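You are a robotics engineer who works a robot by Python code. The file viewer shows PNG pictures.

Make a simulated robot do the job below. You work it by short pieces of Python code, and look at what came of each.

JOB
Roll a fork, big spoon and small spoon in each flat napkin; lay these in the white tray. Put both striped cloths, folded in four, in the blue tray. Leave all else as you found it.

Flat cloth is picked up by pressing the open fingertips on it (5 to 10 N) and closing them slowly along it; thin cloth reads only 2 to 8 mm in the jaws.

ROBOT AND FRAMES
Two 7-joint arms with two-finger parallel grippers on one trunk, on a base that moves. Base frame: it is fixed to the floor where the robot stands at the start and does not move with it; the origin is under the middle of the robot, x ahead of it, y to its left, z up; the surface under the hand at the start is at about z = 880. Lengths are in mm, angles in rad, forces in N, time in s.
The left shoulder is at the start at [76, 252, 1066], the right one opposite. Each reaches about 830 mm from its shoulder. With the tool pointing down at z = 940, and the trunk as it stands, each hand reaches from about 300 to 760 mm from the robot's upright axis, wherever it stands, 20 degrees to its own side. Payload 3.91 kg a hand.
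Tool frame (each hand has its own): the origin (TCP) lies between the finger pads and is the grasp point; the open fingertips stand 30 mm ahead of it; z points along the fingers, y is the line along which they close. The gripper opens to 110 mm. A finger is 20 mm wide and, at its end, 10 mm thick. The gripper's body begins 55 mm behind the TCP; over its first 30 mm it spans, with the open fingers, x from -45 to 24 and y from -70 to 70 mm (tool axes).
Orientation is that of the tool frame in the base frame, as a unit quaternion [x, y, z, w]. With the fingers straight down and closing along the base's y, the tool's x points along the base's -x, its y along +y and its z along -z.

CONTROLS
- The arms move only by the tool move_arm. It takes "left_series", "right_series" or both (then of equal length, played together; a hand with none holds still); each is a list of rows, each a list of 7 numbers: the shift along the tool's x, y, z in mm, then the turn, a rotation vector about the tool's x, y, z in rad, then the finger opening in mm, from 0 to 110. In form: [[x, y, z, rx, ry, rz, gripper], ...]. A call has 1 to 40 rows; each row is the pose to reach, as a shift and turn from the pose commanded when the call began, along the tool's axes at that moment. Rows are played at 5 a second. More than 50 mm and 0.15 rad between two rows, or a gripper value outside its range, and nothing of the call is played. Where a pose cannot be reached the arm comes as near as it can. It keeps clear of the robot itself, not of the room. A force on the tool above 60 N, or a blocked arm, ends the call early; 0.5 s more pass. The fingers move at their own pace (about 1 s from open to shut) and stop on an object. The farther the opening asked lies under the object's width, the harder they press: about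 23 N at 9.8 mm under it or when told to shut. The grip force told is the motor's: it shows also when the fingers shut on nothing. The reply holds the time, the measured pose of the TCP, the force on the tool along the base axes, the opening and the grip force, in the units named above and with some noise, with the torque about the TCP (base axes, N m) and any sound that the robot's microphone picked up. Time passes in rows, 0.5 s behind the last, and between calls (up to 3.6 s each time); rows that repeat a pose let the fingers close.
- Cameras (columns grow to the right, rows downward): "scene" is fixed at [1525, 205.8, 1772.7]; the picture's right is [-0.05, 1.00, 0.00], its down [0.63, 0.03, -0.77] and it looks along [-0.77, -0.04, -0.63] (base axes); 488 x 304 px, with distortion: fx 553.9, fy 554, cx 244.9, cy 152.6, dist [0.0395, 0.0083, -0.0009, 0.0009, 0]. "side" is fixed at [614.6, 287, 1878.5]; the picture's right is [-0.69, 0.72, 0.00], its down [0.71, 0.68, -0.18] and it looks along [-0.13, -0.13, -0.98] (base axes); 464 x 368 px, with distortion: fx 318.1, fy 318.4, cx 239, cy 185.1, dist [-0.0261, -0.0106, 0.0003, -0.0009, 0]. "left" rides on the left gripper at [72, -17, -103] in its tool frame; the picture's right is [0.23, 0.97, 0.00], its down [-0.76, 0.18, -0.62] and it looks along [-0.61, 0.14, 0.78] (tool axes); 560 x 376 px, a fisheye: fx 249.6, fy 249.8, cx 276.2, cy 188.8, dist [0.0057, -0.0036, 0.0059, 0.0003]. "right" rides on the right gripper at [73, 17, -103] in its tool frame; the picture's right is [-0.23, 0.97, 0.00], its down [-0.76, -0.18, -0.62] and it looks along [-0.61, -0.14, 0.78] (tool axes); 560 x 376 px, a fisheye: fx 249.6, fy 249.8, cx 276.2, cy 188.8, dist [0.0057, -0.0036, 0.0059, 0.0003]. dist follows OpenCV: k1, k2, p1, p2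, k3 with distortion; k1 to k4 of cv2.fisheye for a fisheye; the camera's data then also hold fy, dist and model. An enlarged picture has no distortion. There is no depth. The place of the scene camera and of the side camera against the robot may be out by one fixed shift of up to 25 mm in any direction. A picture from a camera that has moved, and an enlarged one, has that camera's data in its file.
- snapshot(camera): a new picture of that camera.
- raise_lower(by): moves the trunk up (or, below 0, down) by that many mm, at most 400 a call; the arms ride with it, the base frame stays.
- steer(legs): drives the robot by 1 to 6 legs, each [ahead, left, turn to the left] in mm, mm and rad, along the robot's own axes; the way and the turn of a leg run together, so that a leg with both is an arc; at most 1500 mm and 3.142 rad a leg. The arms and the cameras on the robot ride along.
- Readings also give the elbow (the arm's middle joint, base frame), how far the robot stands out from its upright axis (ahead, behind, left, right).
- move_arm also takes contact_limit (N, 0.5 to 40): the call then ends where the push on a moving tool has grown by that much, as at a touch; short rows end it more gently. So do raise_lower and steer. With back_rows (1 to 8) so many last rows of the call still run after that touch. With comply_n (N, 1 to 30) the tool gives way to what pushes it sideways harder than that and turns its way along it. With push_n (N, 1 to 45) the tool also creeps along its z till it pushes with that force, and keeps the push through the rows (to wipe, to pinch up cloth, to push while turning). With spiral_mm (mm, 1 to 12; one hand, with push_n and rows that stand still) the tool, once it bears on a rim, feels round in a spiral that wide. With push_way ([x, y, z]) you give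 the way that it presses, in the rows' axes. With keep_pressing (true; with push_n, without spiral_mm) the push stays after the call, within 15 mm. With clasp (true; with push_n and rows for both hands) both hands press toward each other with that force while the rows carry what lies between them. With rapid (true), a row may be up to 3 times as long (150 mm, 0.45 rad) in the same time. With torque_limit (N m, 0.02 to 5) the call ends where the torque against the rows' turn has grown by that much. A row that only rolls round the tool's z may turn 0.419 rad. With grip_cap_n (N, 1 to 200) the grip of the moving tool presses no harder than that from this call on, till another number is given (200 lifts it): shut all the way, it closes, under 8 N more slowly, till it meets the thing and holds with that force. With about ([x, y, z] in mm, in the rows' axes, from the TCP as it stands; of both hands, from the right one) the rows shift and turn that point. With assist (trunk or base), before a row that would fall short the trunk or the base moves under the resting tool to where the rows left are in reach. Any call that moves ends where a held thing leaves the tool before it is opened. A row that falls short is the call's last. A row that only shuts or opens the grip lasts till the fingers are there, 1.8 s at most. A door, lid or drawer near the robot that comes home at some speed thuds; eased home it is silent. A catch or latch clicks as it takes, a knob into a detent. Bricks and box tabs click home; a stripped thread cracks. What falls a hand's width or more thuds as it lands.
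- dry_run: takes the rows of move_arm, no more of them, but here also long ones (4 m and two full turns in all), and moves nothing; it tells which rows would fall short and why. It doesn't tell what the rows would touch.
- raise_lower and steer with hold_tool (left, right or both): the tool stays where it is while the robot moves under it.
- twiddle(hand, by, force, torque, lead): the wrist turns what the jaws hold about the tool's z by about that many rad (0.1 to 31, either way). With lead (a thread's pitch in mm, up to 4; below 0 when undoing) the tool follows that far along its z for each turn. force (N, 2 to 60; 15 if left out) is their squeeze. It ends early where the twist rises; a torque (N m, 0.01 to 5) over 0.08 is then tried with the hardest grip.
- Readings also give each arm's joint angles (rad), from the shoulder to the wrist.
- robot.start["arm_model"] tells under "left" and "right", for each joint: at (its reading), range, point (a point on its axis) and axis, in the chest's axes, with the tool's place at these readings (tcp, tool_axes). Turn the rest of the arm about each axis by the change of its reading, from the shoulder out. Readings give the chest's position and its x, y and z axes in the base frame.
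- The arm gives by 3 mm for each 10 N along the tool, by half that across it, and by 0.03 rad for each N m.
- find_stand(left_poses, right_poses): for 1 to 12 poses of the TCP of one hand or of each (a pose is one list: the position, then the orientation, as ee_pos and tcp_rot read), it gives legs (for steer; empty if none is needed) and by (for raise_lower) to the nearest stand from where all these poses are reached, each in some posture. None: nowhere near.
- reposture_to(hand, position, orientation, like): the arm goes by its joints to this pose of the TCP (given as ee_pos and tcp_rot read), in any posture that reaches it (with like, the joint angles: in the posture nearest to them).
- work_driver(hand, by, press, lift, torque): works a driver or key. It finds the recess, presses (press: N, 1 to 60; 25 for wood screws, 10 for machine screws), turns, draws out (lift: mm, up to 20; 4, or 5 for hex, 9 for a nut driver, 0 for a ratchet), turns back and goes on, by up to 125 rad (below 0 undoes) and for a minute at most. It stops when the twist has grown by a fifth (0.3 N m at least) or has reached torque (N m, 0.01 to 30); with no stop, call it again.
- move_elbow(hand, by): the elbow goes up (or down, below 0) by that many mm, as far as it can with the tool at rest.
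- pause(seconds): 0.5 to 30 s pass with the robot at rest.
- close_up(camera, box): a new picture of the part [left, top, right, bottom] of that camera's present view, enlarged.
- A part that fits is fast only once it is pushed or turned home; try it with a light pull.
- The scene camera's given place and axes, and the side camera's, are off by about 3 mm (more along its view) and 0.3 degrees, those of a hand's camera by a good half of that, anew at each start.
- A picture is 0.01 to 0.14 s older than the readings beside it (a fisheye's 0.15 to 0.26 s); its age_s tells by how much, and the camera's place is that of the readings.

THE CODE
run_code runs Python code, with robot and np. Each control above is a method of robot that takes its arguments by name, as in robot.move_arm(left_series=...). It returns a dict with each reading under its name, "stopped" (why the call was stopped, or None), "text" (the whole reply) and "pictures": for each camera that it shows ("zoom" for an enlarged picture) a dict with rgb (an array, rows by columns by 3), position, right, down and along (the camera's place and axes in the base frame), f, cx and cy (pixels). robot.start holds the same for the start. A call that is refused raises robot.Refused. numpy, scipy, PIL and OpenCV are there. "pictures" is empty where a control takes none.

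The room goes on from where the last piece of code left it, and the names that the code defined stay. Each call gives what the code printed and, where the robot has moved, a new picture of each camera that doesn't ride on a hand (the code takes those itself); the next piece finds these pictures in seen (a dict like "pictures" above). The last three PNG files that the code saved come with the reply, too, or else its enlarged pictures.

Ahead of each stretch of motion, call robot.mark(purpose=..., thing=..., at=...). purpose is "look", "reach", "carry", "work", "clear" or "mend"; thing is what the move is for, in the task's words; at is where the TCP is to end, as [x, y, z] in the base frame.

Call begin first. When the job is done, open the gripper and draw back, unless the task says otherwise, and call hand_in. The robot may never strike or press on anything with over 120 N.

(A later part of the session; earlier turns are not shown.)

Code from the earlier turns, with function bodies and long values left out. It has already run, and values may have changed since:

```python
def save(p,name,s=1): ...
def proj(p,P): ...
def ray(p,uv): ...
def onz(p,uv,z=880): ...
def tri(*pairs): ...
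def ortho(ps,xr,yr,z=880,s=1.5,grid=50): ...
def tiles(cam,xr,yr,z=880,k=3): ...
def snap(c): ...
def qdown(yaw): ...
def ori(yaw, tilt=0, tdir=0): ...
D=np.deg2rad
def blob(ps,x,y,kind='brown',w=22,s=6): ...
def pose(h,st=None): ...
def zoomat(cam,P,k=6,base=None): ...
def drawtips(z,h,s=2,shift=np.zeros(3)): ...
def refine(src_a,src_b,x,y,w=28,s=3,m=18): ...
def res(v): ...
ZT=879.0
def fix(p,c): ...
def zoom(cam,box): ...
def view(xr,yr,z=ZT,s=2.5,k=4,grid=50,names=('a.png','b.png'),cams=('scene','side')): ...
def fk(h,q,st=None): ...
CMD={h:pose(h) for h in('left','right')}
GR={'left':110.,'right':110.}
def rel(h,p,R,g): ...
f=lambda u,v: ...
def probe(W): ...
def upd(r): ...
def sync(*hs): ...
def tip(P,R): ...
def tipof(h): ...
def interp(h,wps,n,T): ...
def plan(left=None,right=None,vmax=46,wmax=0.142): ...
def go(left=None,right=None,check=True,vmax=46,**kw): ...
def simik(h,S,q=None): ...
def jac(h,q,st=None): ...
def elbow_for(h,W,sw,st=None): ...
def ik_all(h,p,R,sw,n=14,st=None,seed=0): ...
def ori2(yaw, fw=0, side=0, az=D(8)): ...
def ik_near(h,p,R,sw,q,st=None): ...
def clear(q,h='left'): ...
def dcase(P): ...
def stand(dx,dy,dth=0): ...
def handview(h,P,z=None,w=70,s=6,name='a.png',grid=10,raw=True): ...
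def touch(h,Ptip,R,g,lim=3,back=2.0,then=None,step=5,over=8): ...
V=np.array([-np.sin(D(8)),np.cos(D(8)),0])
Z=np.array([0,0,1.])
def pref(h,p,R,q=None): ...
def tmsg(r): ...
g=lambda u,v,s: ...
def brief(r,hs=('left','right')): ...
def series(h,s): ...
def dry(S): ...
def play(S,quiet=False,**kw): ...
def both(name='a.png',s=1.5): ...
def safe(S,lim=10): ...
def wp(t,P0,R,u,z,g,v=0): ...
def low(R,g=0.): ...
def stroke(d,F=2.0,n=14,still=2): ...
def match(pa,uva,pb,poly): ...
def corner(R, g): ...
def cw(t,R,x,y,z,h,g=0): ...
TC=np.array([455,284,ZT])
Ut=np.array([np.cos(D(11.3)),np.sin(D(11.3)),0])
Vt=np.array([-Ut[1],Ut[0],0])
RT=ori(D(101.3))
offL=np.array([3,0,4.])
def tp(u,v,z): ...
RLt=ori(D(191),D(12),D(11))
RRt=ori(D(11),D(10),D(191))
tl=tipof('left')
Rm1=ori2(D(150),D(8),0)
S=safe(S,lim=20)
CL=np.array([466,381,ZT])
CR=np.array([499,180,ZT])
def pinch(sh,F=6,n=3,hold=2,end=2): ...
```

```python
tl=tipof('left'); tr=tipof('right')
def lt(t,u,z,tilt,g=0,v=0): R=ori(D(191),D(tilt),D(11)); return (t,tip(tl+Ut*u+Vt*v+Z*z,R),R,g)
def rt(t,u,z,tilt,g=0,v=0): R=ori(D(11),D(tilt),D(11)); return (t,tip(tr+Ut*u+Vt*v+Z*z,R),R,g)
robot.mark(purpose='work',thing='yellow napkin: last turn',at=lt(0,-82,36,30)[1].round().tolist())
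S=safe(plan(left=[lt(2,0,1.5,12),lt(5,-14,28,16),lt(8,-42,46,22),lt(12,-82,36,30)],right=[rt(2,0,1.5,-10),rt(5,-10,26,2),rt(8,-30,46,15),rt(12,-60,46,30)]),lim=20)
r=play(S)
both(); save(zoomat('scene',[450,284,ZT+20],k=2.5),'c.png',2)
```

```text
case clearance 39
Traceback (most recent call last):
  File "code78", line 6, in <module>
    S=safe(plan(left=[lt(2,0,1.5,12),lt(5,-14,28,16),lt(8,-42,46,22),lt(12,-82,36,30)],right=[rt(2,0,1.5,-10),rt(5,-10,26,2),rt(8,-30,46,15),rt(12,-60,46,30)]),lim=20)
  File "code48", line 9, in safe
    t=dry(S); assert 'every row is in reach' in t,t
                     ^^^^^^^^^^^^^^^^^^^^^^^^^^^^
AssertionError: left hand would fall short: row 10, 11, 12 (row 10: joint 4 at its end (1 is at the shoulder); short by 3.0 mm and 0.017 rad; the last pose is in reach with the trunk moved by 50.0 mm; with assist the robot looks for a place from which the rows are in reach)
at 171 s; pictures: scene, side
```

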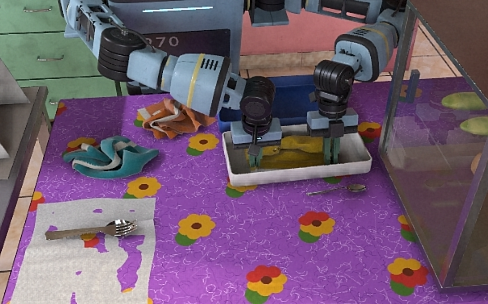

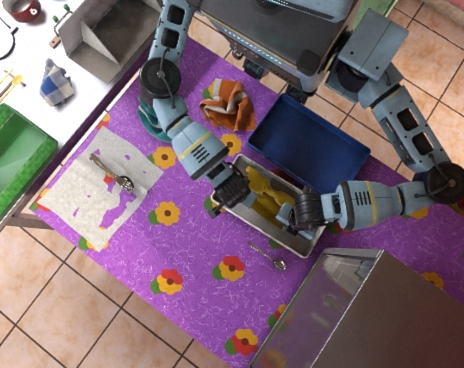

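```python
robot.mark(purpose='work',thing='yellow napkin: last turn',at=lt(0,-82,36,16)[1].round().tolist())
S=safe(plan(left=[lt(2,0,1.5,12),lt(5,-14,28,13),lt(8,-42,46,15),lt(12,-82,36,16)],right=[rt(2,0,1.5,-10),rt(5,-10,26,2),rt(8,-30,46,15),rt(12,-60,46,30)]),lim=20)
r=play(S)
both(); save(zoomat('scene',[450,284,ZT+20],k=2.5),'c.png',2)
```

```text
case clearance 39
t 174.7 stopped: None
left [387.3, 357.3, 952.4] F [-0.7, -0.2, 0.4] grip 7.4 4.9 elbow [106.9, 553.0, 1159.0] q [1.84, 1.45, -1.56, 2.45, 1.22, -1.36, 1.06]
right [415.1, 172.5, 952.7] F [0.1, 0.3, -1.2] grip 2.0 17.5 elbow [473.0, -108.1, 1176.2] q [2.02, -0.27, -1.75, 1.75, -2.04, 1.61, 2.04]
at 175 s; pictures: scene, side, a.png, c.png
```

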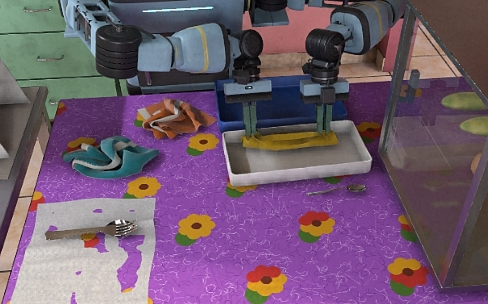

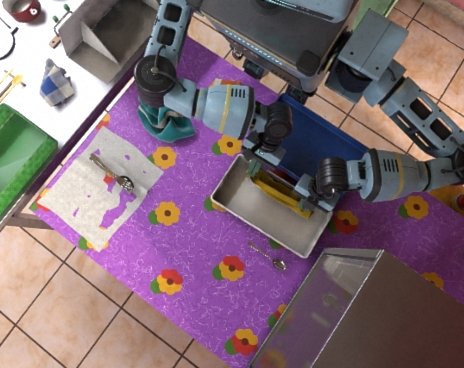

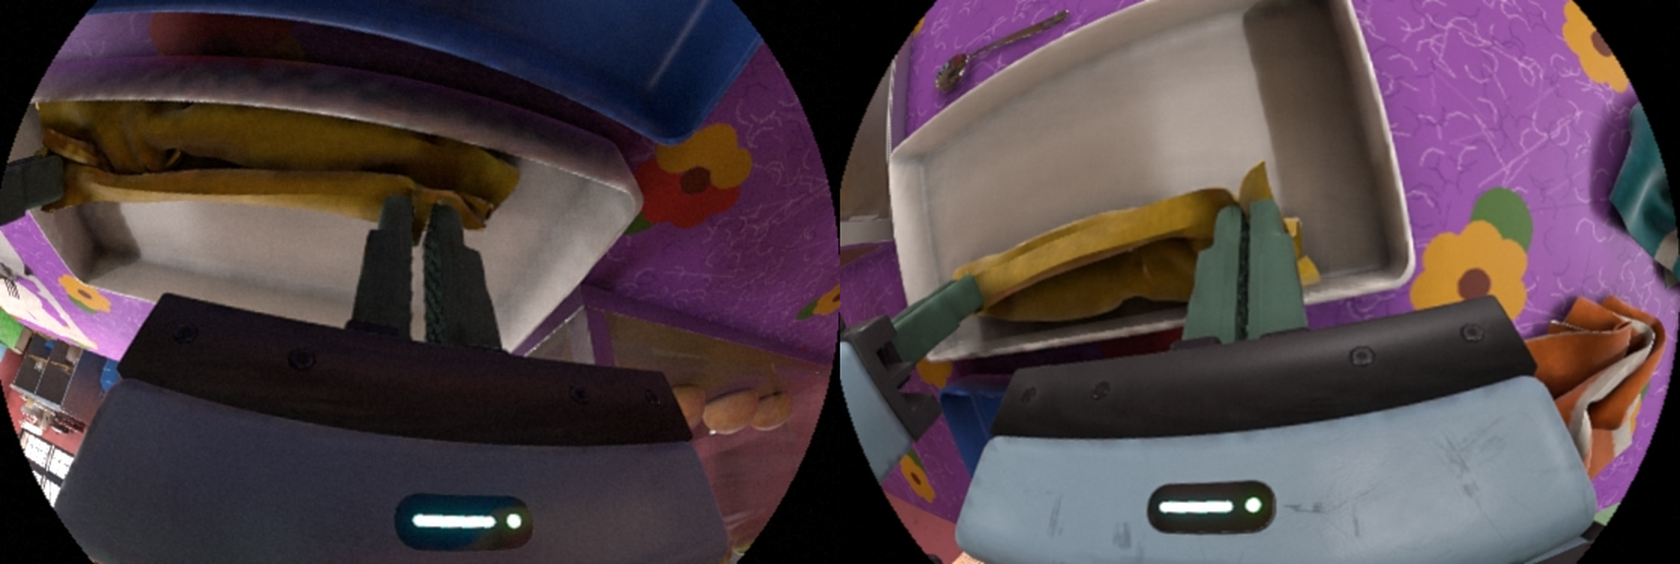

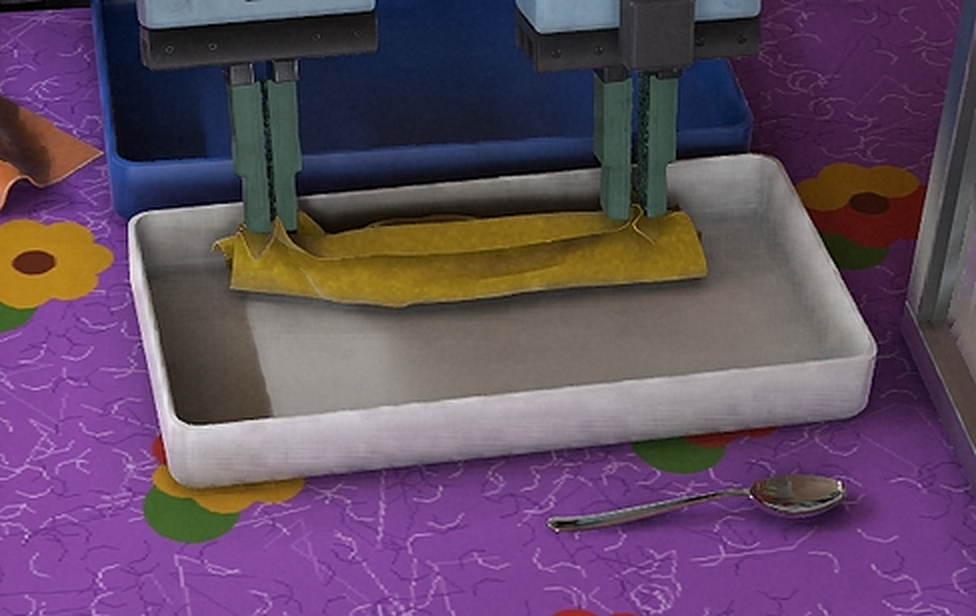

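```python
print(tl,tr)
print(pose('left'),pose('right'))
```

```text
[475.68505199 374.63599166 889.09619056] [488.24118201 186.50473368 883.12621731]
(array([387.3, 357.3, 952.4]), Rotation.from_matrix(array([[-0.94313909, -0.19444181,  0.26959421],
                            [-0.18782306,  0.98090914,  0.05039604],
                            [-0.27424652, -0.00310554, -0.96165441]]))) (array([415.1, 172.5, 952.7]), Rotation.from_matrix(array([[ 8.50718499e-01,  1.91635016e-01,  4.89442598e-01],
                            [ 1.65954713e-01, -9.81466215e-01,  9.58284995e-02],
                            [ 4.98735470e-01, -2.97771609e-04, -8.66754200e-01]])))
at 175 s; pictures: none, as the robot has not moved
```

```python
P=TC+Ut*-45+Z*20
print(TC,Ut,offL, tipof('left'),tipof('right'))
for h in('left','right'):
    d=tipof(h)-TC; print(h,d@Ut,d@Vt,tipof(h)[2]-ZT)
a=zoomat('scene',P,k=2.2); b=zoomat('side',P,k=2.8)
save(a['rgb'],'a.png',1.5); save(b['rgb'],'b.png',1.5); both('c.png')
print(a['rgb'].shape,b['rgb'].shape)
```

```text
[455. 284. 879.] [0.98061466 0.19594614 0.        ] [3. 0. 4.] [395.38782635 358.81188108 923.55036776] [429.78327793 175.37485499 926.69737401]
left -43.79747166456275 85.0424027947394 44.55036775836754
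right -46.01256563965959 -101.57829002639014 47.69737401413124
(308, 488, 3) (374, 464, 3)
at 175 s; pictures: a.png, b.png, c.png
```

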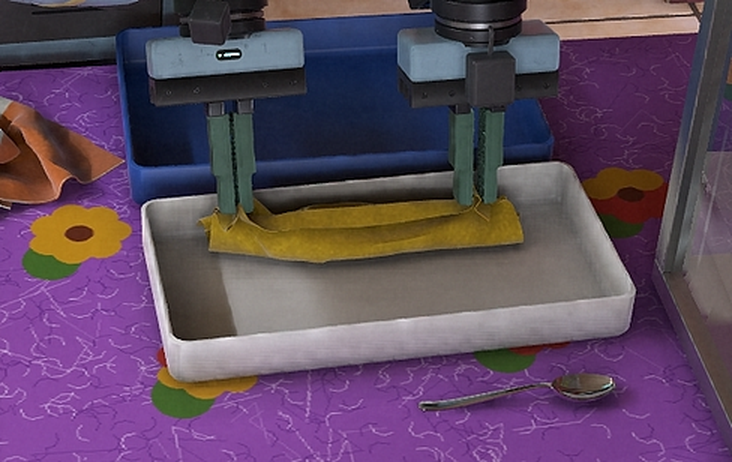

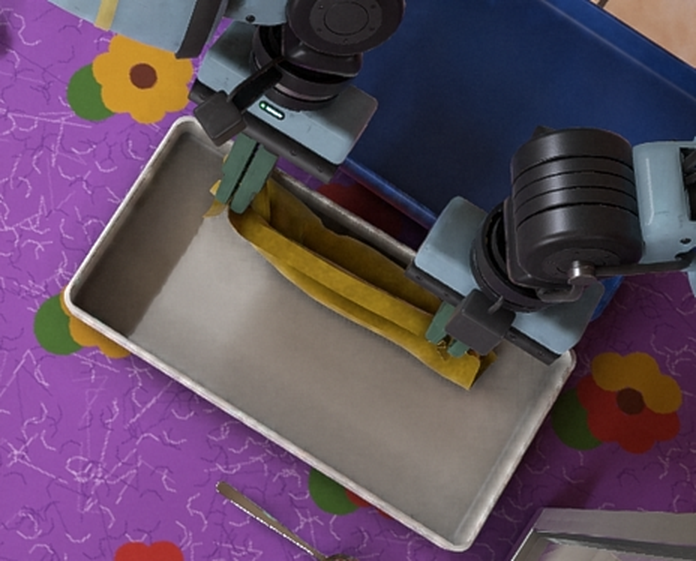

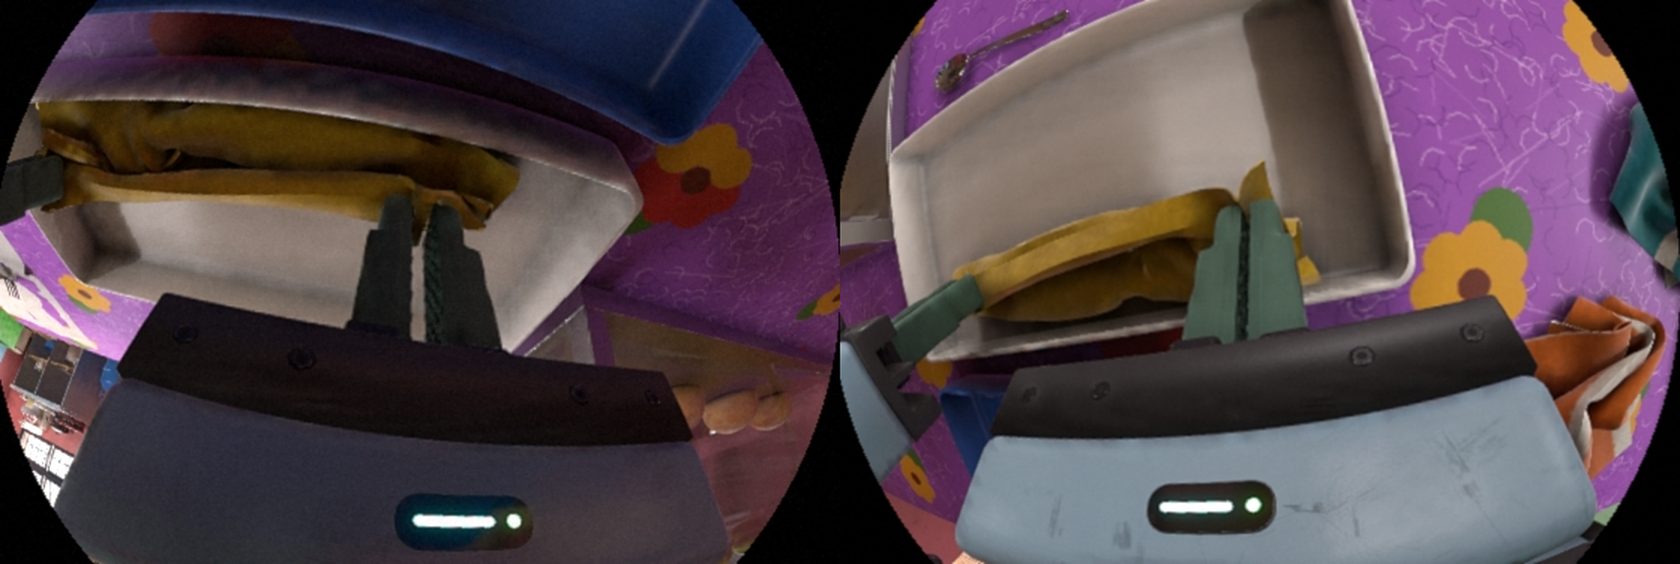

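```python
S=plan(left=[lt(2,-94,32,9),lt(4,-99,22,3)],right=[rt(2,-70,38,20),rt(4,-75,26,10)])
safe(S)
robot.mark(purpose='work',thing='yellow napkin',at=[float(x) for x in S['left'][-1][0]])
play(S,contact_limit=8)
a=zoomat('scene',P,k=2.8); b=zoomat('side',P,k=3.5)
save(a['rgb'],'a.png',1.7); save(b['rgb'],'b.png',1.7); both('c.png')
```

```text
case clearance 56
t 176.0 stopped: None
left [377.4, 355.0, 938.8] F [0.0, -0.5, 1.6] grip 7.4 3.7 elbow [133.1, 551.1, 1154.9] q [1.83, 1.38, -1.56, 2.34, 1.42, -1.47, 0.99]
right [409.6, 171.7, 938.7] F [0.9, 2.3, 5.0] grip 2.0 17.2 elbow [482.1, -125.0, 1145.1] q [1.92, -0.21, -1.64, 1.62, -1.81, 1.55, 1.83]
at 176 s; pictures: scene, side, a.png, b.png, c.png
```

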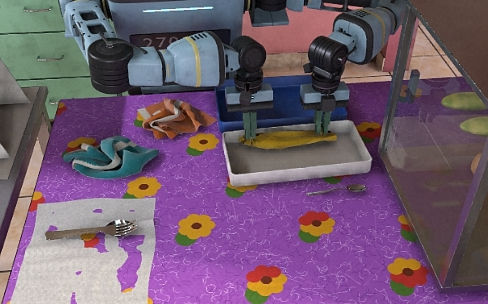

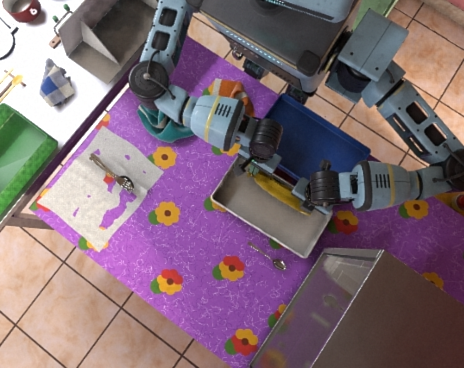

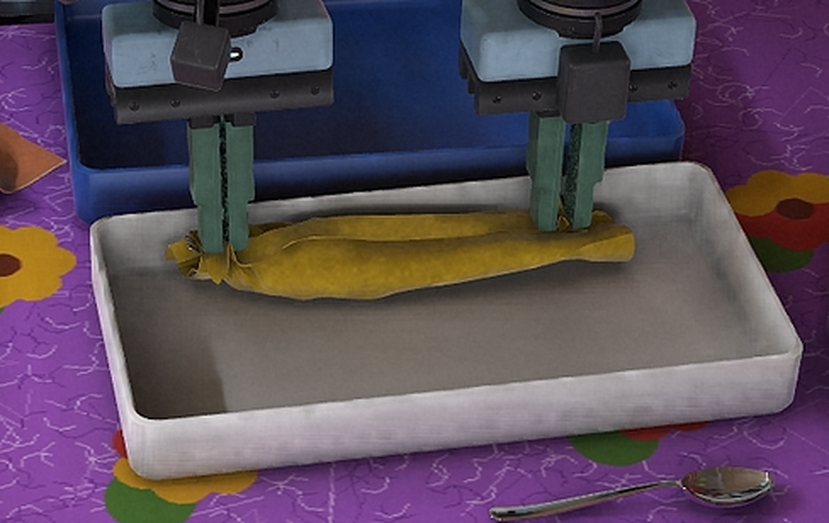

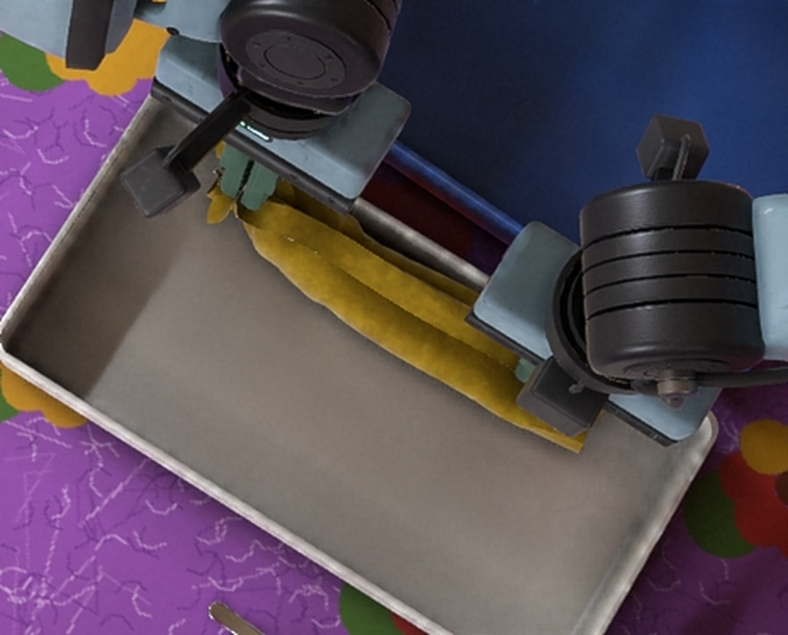

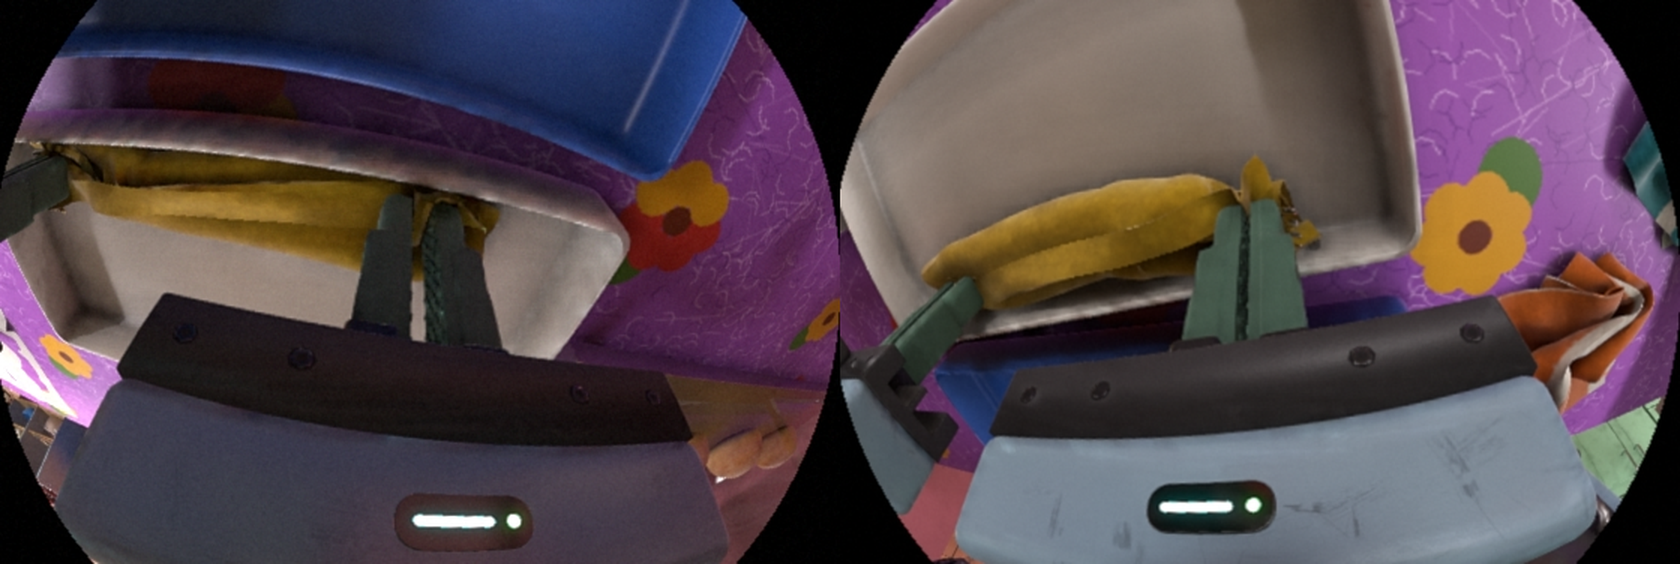

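```python
S=plan(left=[lt(1,-99,22,3,12),lt(3,-99,23,3,24),lt(4,-99,34,3,26),lt(8,-70,125,0,28)],
       right=[rt(1,-75,29,10,12),rt(3,-75,31,10,24),rt(4,-76,42,10,26),rt(8,-75,135,8,28,v=-25)])
safe(S)
robot.mark(purpose='clear',thing='yellow napkin',at=[float(x) for x in S['left'][-1][0]])
play(S)
a=zoomat('scene',P,k=3.5); b=zoomat('side',P,k=4)
save(a['rgb'],'a.png',1.9); save(b['rgb'],'b.png',1.7); both('c.png')
```

```text
case clearance 42
t 178.3 stopped: None
left [407.2, 361.0, 1041.6] F [-0.7, -0.2, 0.2] grip 27.4 0.0 elbow [165.2, 546.0, 1183.0] q [2.06, 1.28, -1.45, 2.19, 1.7, -1.72, 0.94]
right [415.6, 145.7, 1045.4] F [0.1, 0.5, -0.5] grip 27.0 0.1 elbow [491.9, -148.9, 1197.9] q [2.06, -0.13, -1.44, 1.7, -1.62, 1.7, 1.8]
at 178 s; pictures: scene, side, a.png, b.png, c.png
```

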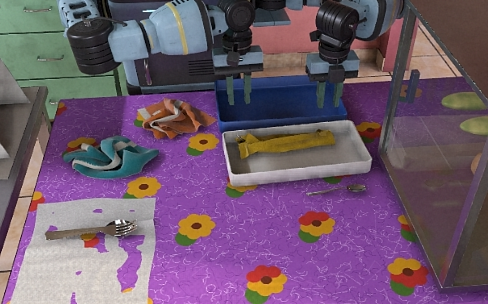

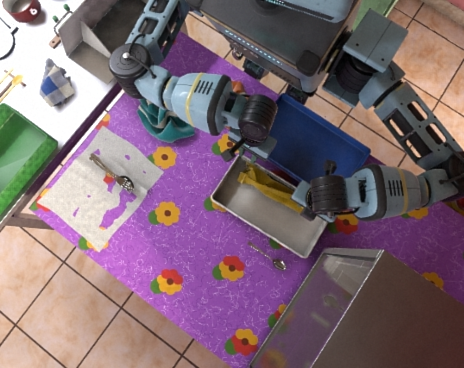

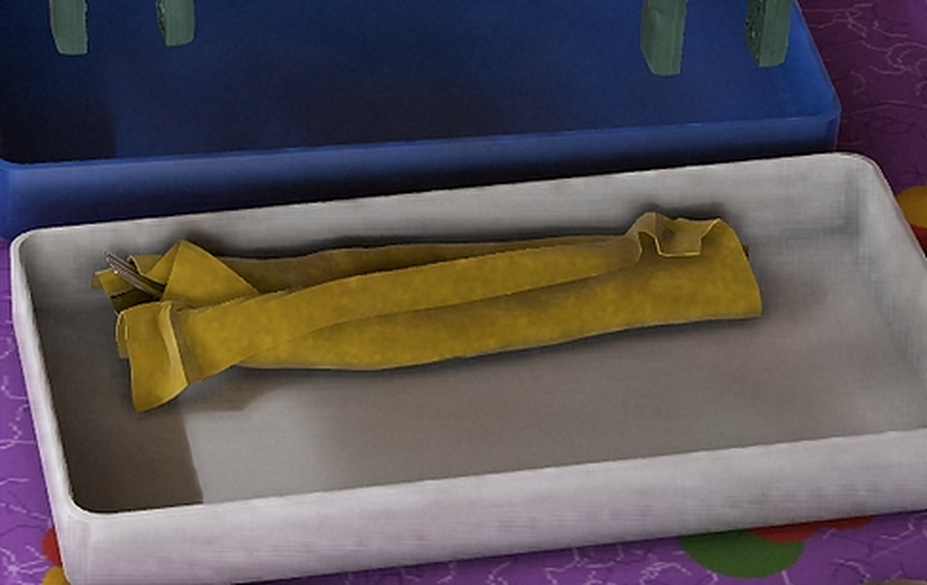

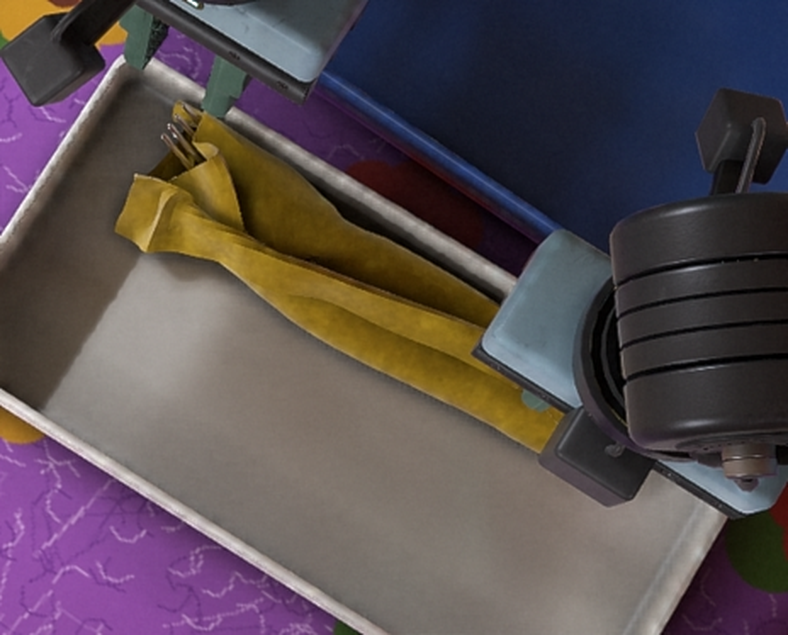

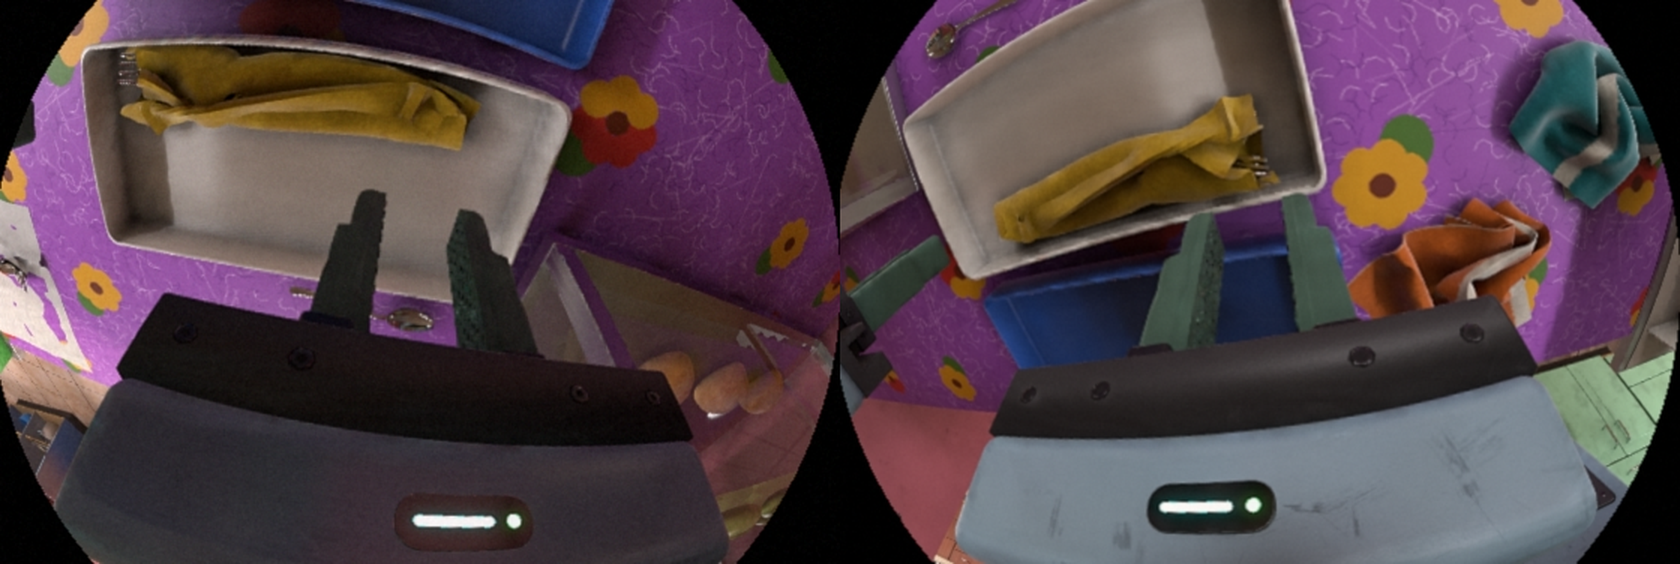

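```python
pl=snap('left'); pr=snap('right')
Ph=TC+Ut*-45+Vt*-80+Z*20
a=zoomat('left',Ph,k=3.5,base=pl); b=zoomat('right',Ph,k=3.5,base=pr)
save(np.hstack([a['rgb'],b['rgb']]),'a.png',1.6)
a2=zoomat('left',TC+Ut*-45+Vt*50+Z*20,k=3,base=pl)
o=ortho([pl,a,a2],(340,500),(120,440),z=ZT+20,s=4,grid=20); save(o,'b.png')
```

```text
at 178 s; pictures: a.png, b.png
```

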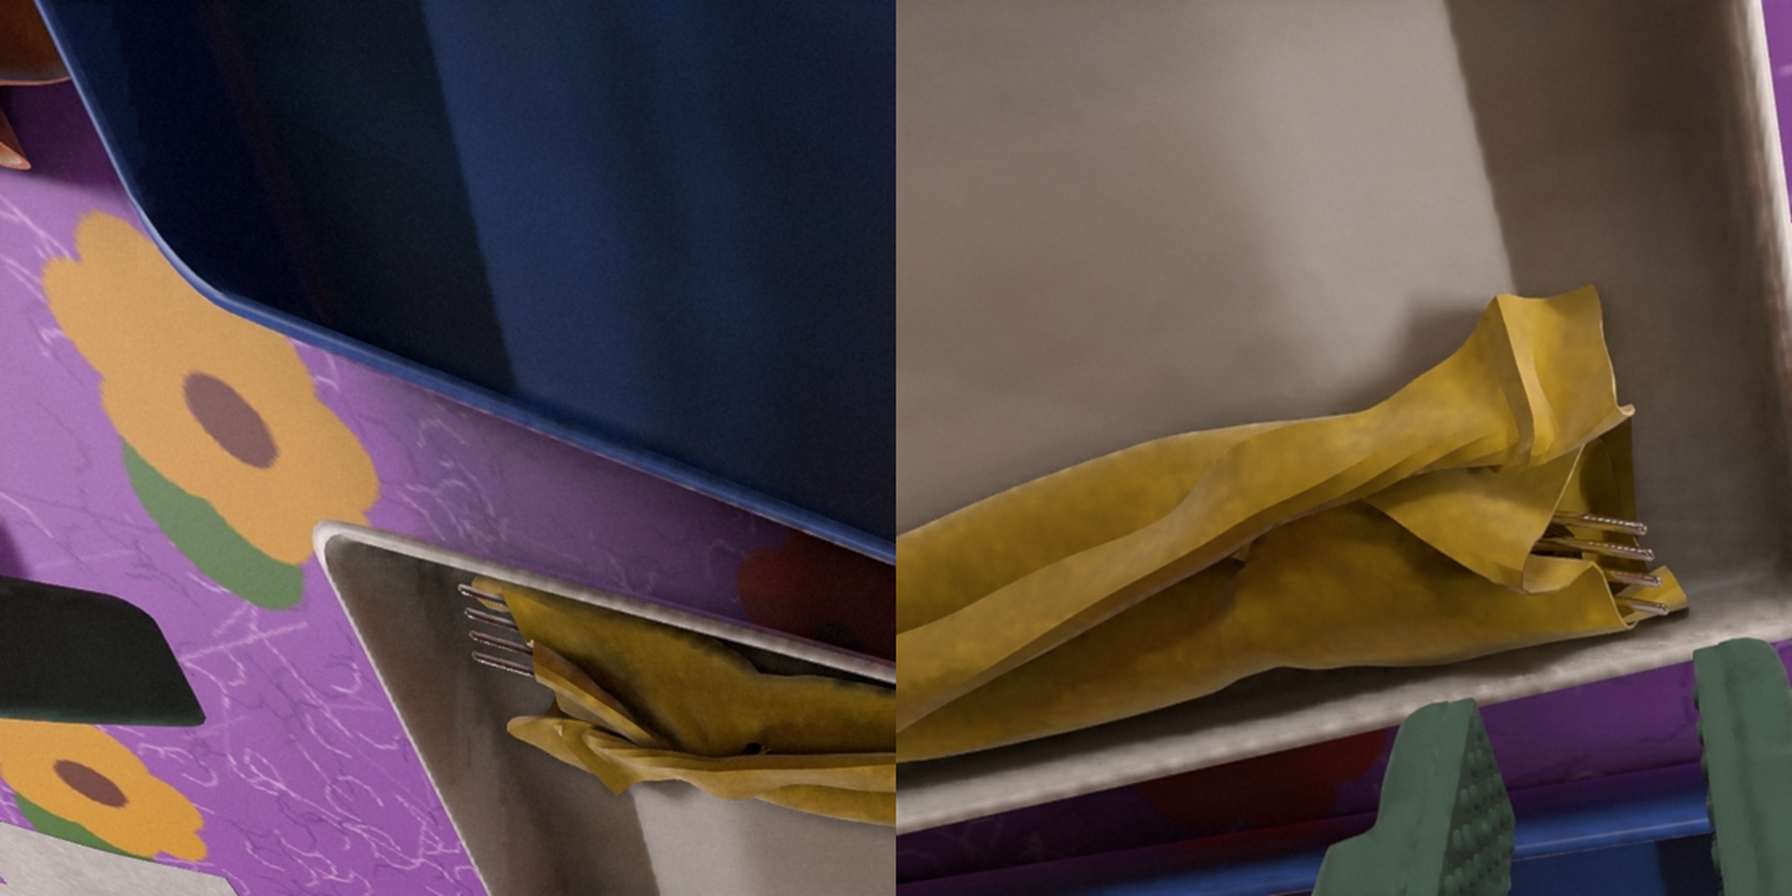

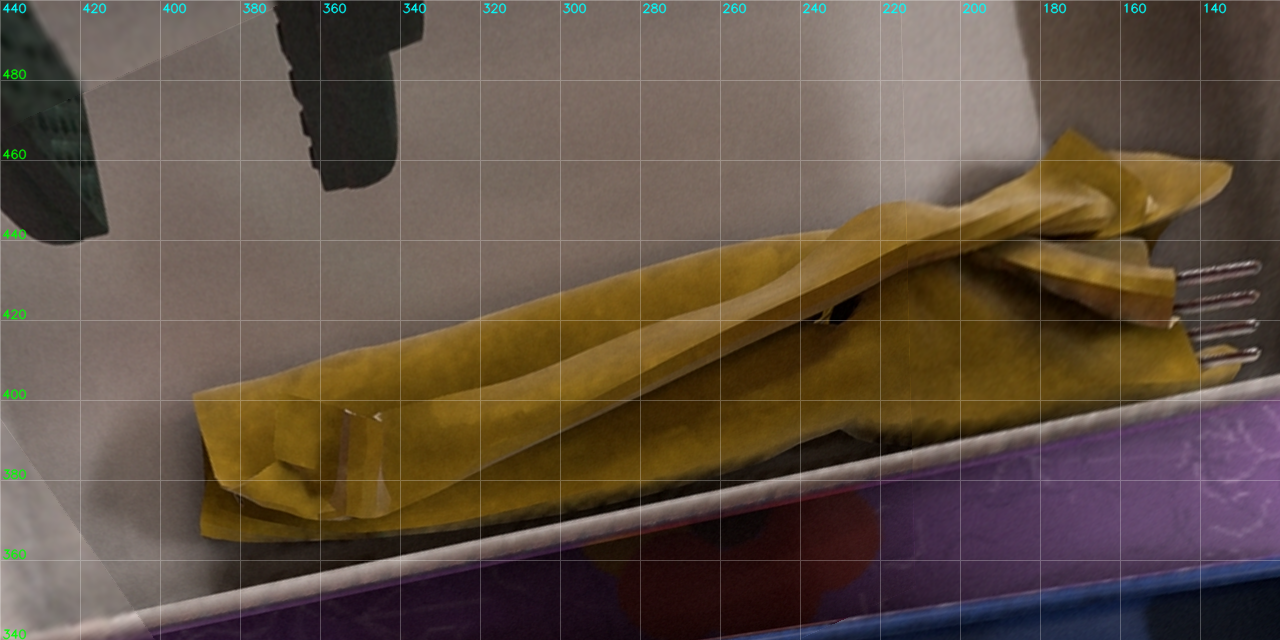

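```python
o=view((520,640),(280,470),z=ZT+4,s=5,k=6,grid=20)
z=zoomat('right',np.array([575,370,ZT+4]),k=4,base=pr)
save(ortho([pr,z],(520,640),(280,470),z=ZT+4,s=5,grid=20),'c.png')
```

```text
at 178 s; pictures: a.png, b.png, c.png
```

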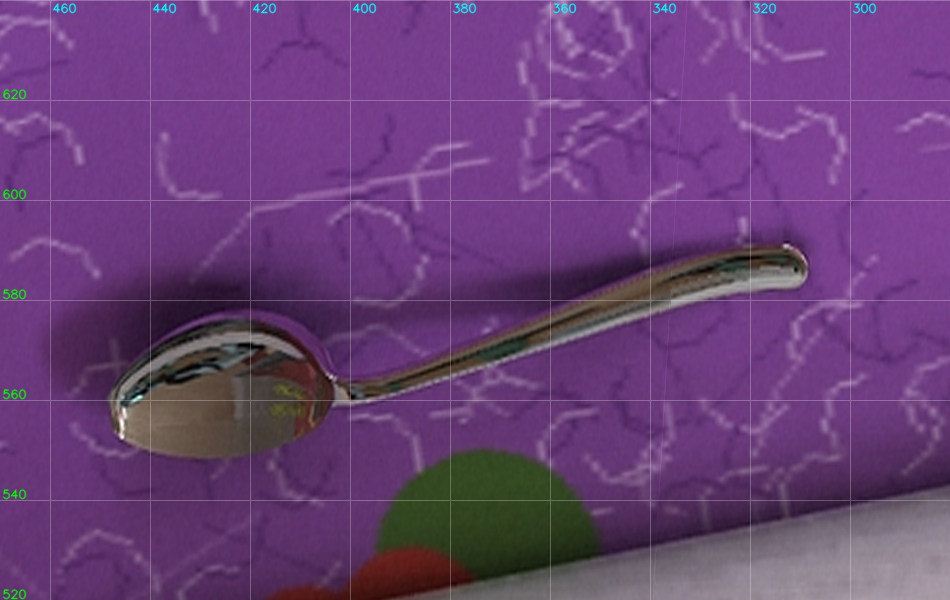

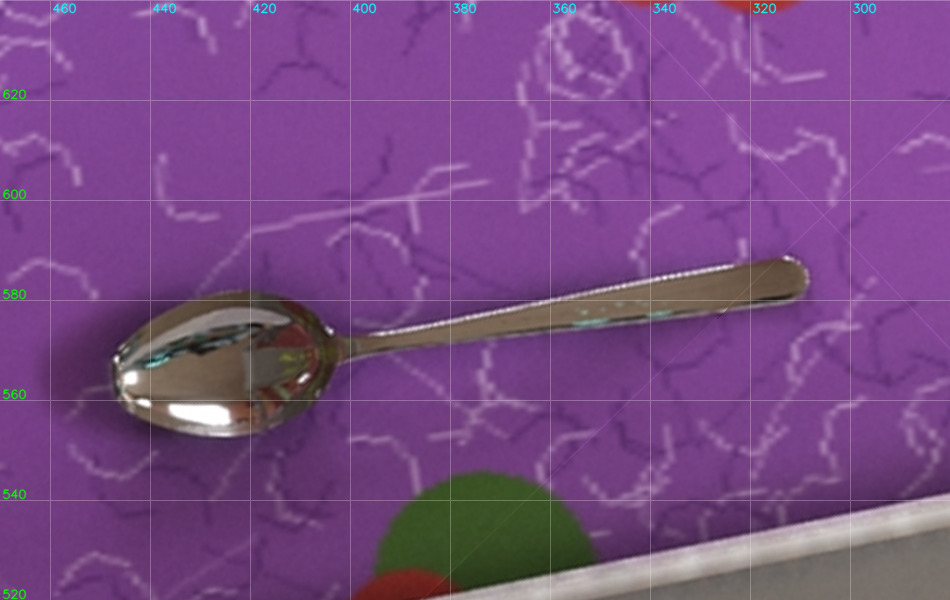

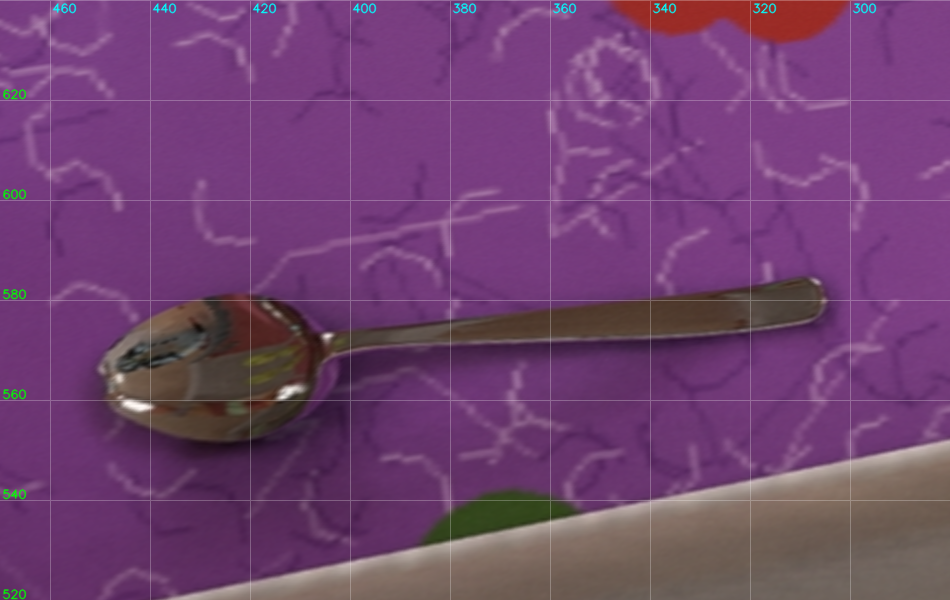

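```python
o=view((560,980),(-330,40),z=ZT,s=2.5,k=4,grid=50)
```

```text
at 178 s; pictures: a.png, b.png
```

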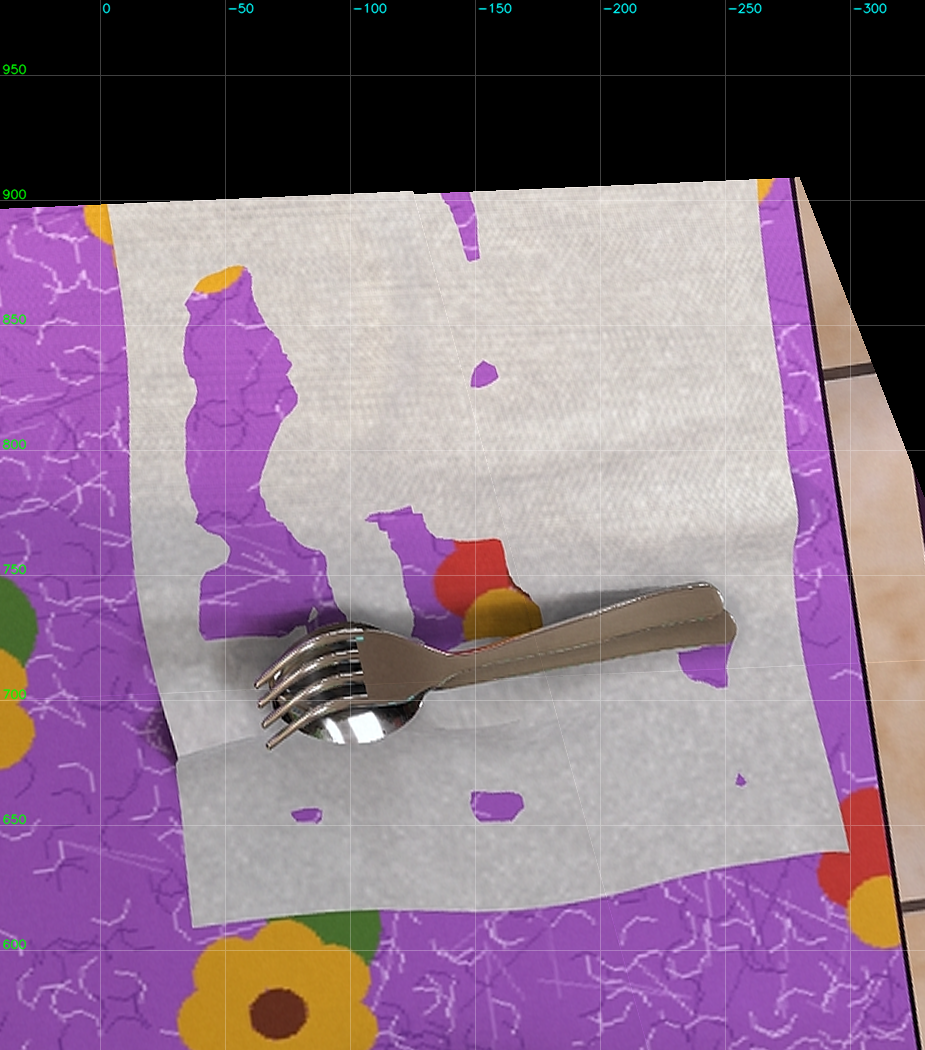

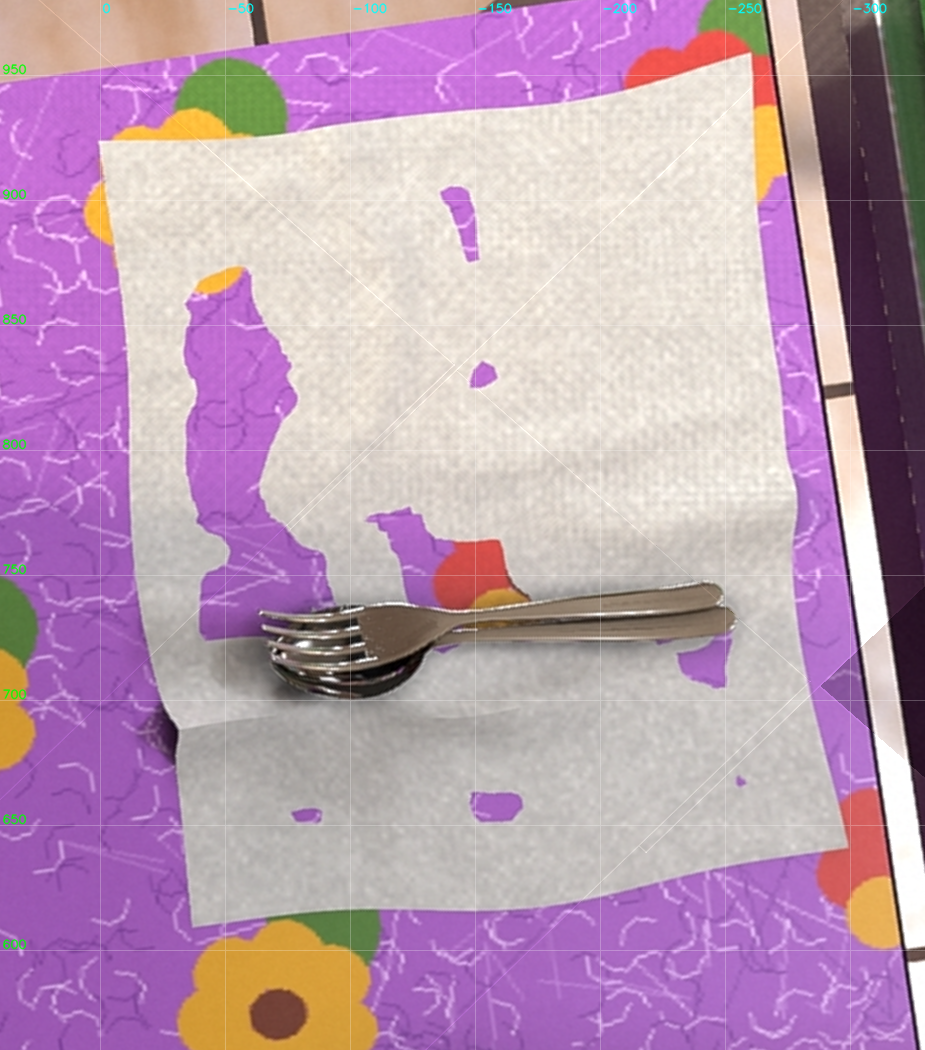

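```python
G1=np.array([577.,355,ZT+4])
for fw in(-4,-8):
  for sd in(25,30,35):
    R=ori2(D(278.5),D(fw),D(sd)); p=G1-corner(R,0)
    q=pref('left',p,R); print(fw,sd,p.round(),None if q is None else (q.round(2),round(clear(q))))
Rs=ori2(D(278.5),D(-4),D(30)); ps=G1-corner(Rs,0)
Rw=ori(D(12),D(10),D(12))
S=plan(left=[(5,np.array([480,335,1030.]),ori2(D(235),D(-2),D(15)),28),(12,ps+Z*42-V*8,Rs,28)],
       right=[(12,np.array([520,-150,1040.]),Rw,30)])
print(len(S['left'])); safe(S)
for q,e,err in simik('left',S['left'])[::3]: print(q.round(2),e.round(),round(clear(q)))
```

```text
-4 25 [580. 351. 914.] (array([ 2.12,  0.57, -2.05,  1.47,  1.49, -1.56,  2.42]), 26)
-4 30 [580. 348. 913.] (array([ 2.1 ,  0.54, -2.04,  1.46,  1.43, -1.62,  2.45]), 27)
-4 35 [580. 346. 913.] (array([ 2.08,  0.5 , -2.04,  1.45,  1.38, -1.68,  2.47]), 31)
-8 25 [582. 351. 914.] (array([ 2.1 ,  0.54, -2.04,  1.39,  1.53, -1.6 ,  2.34]), 27)
-8 30 [582. 348. 913.] (array([ 2.08,  0.51, -2.03,  1.39,  1.47, -1.66,  2.37]), 30)
-8 35 [582. 346. 912.] (array([ 2.06,  0.47, -2.03,  1.38,  1.42, -1.72,  2.4 ]), 35)
19
case clearance 25
[ 2.07  1.27 -1.45  2.19  1.7  -1.73  0.97] [ 168.  545. 1184.] 43
[ 2.08  1.14 -1.49  2.14  1.63 -1.78  1.32] [ 209.  533. 1187.] 57
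[ 2.08  0.97 -1.54  2.01  1.56 -1.86  1.72] [ 262.  509. 1191.] 52
[ 2.07  0.86 -1.59  1.9   1.48 -1.88  1.96] [ 292.  489. 1189.] 43
[ 2.03  0.74 -1.64  1.74  1.37 -1.89  2.19] [ 323.  465. 1179.] 36
[ 1.99  0.64 -1.68  1.57  1.3  -1.88  2.34] [ 348.  440. 1167.] 25
[ 1.97  0.59 -1.7   1.49  1.27 -1.88  2.4 ] [ 358.  427. 1161.] 25
at 178 s; pictures: scene, side
```

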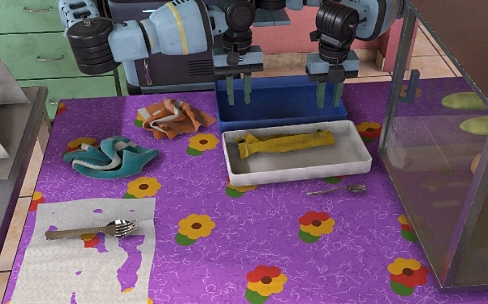

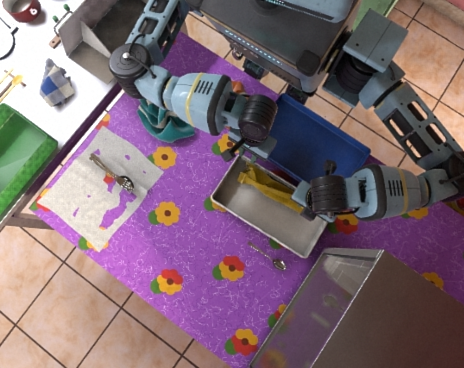

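```python
Rs=ori2(D(278.5),D(-6),D(32)); ps=G1-corner(Rs,0)
S=plan(left=[(5,np.array([480,335,1030.]),ori2(D(235),D(-3),D(16)),28),(12,ps+Z*30-V*6,Rs,26)],
       right=[(12,np.array([510,-150,1040.]),Rw,30)])
safe(S)
robot.mark(purpose='reach',thing='small spoon',at=[float(x) for x in ps])
play(S)
handview('left',G1+[0,15,3],w=70,s=6)
b=zoomat('scene',G1,k=4); save(b['rgb'],'b.png',1.5)
```

```text
case clearance 25
t 182.6 stopped: None
left [581.9, 341.7, 940.5] F [-1.1, -0.2, 0.1] grip 27.4 0.0 elbow [366.7, 416.1, 1172.1] q [2.02, 0.54, -1.84, 1.44, 1.34, -1.82, 2.4]
right [510.6, -149.8, 1036.4] F [0.1, 0.5, -0.5] grip 30.1 0.1 elbow [464.0, -461.0, 1171.1] q [1.97, 0.84, -1.36, 2.28, -1.62, 1.7, 1.39]
at 183 s; pictures: scene, side, a.png, b.png
```

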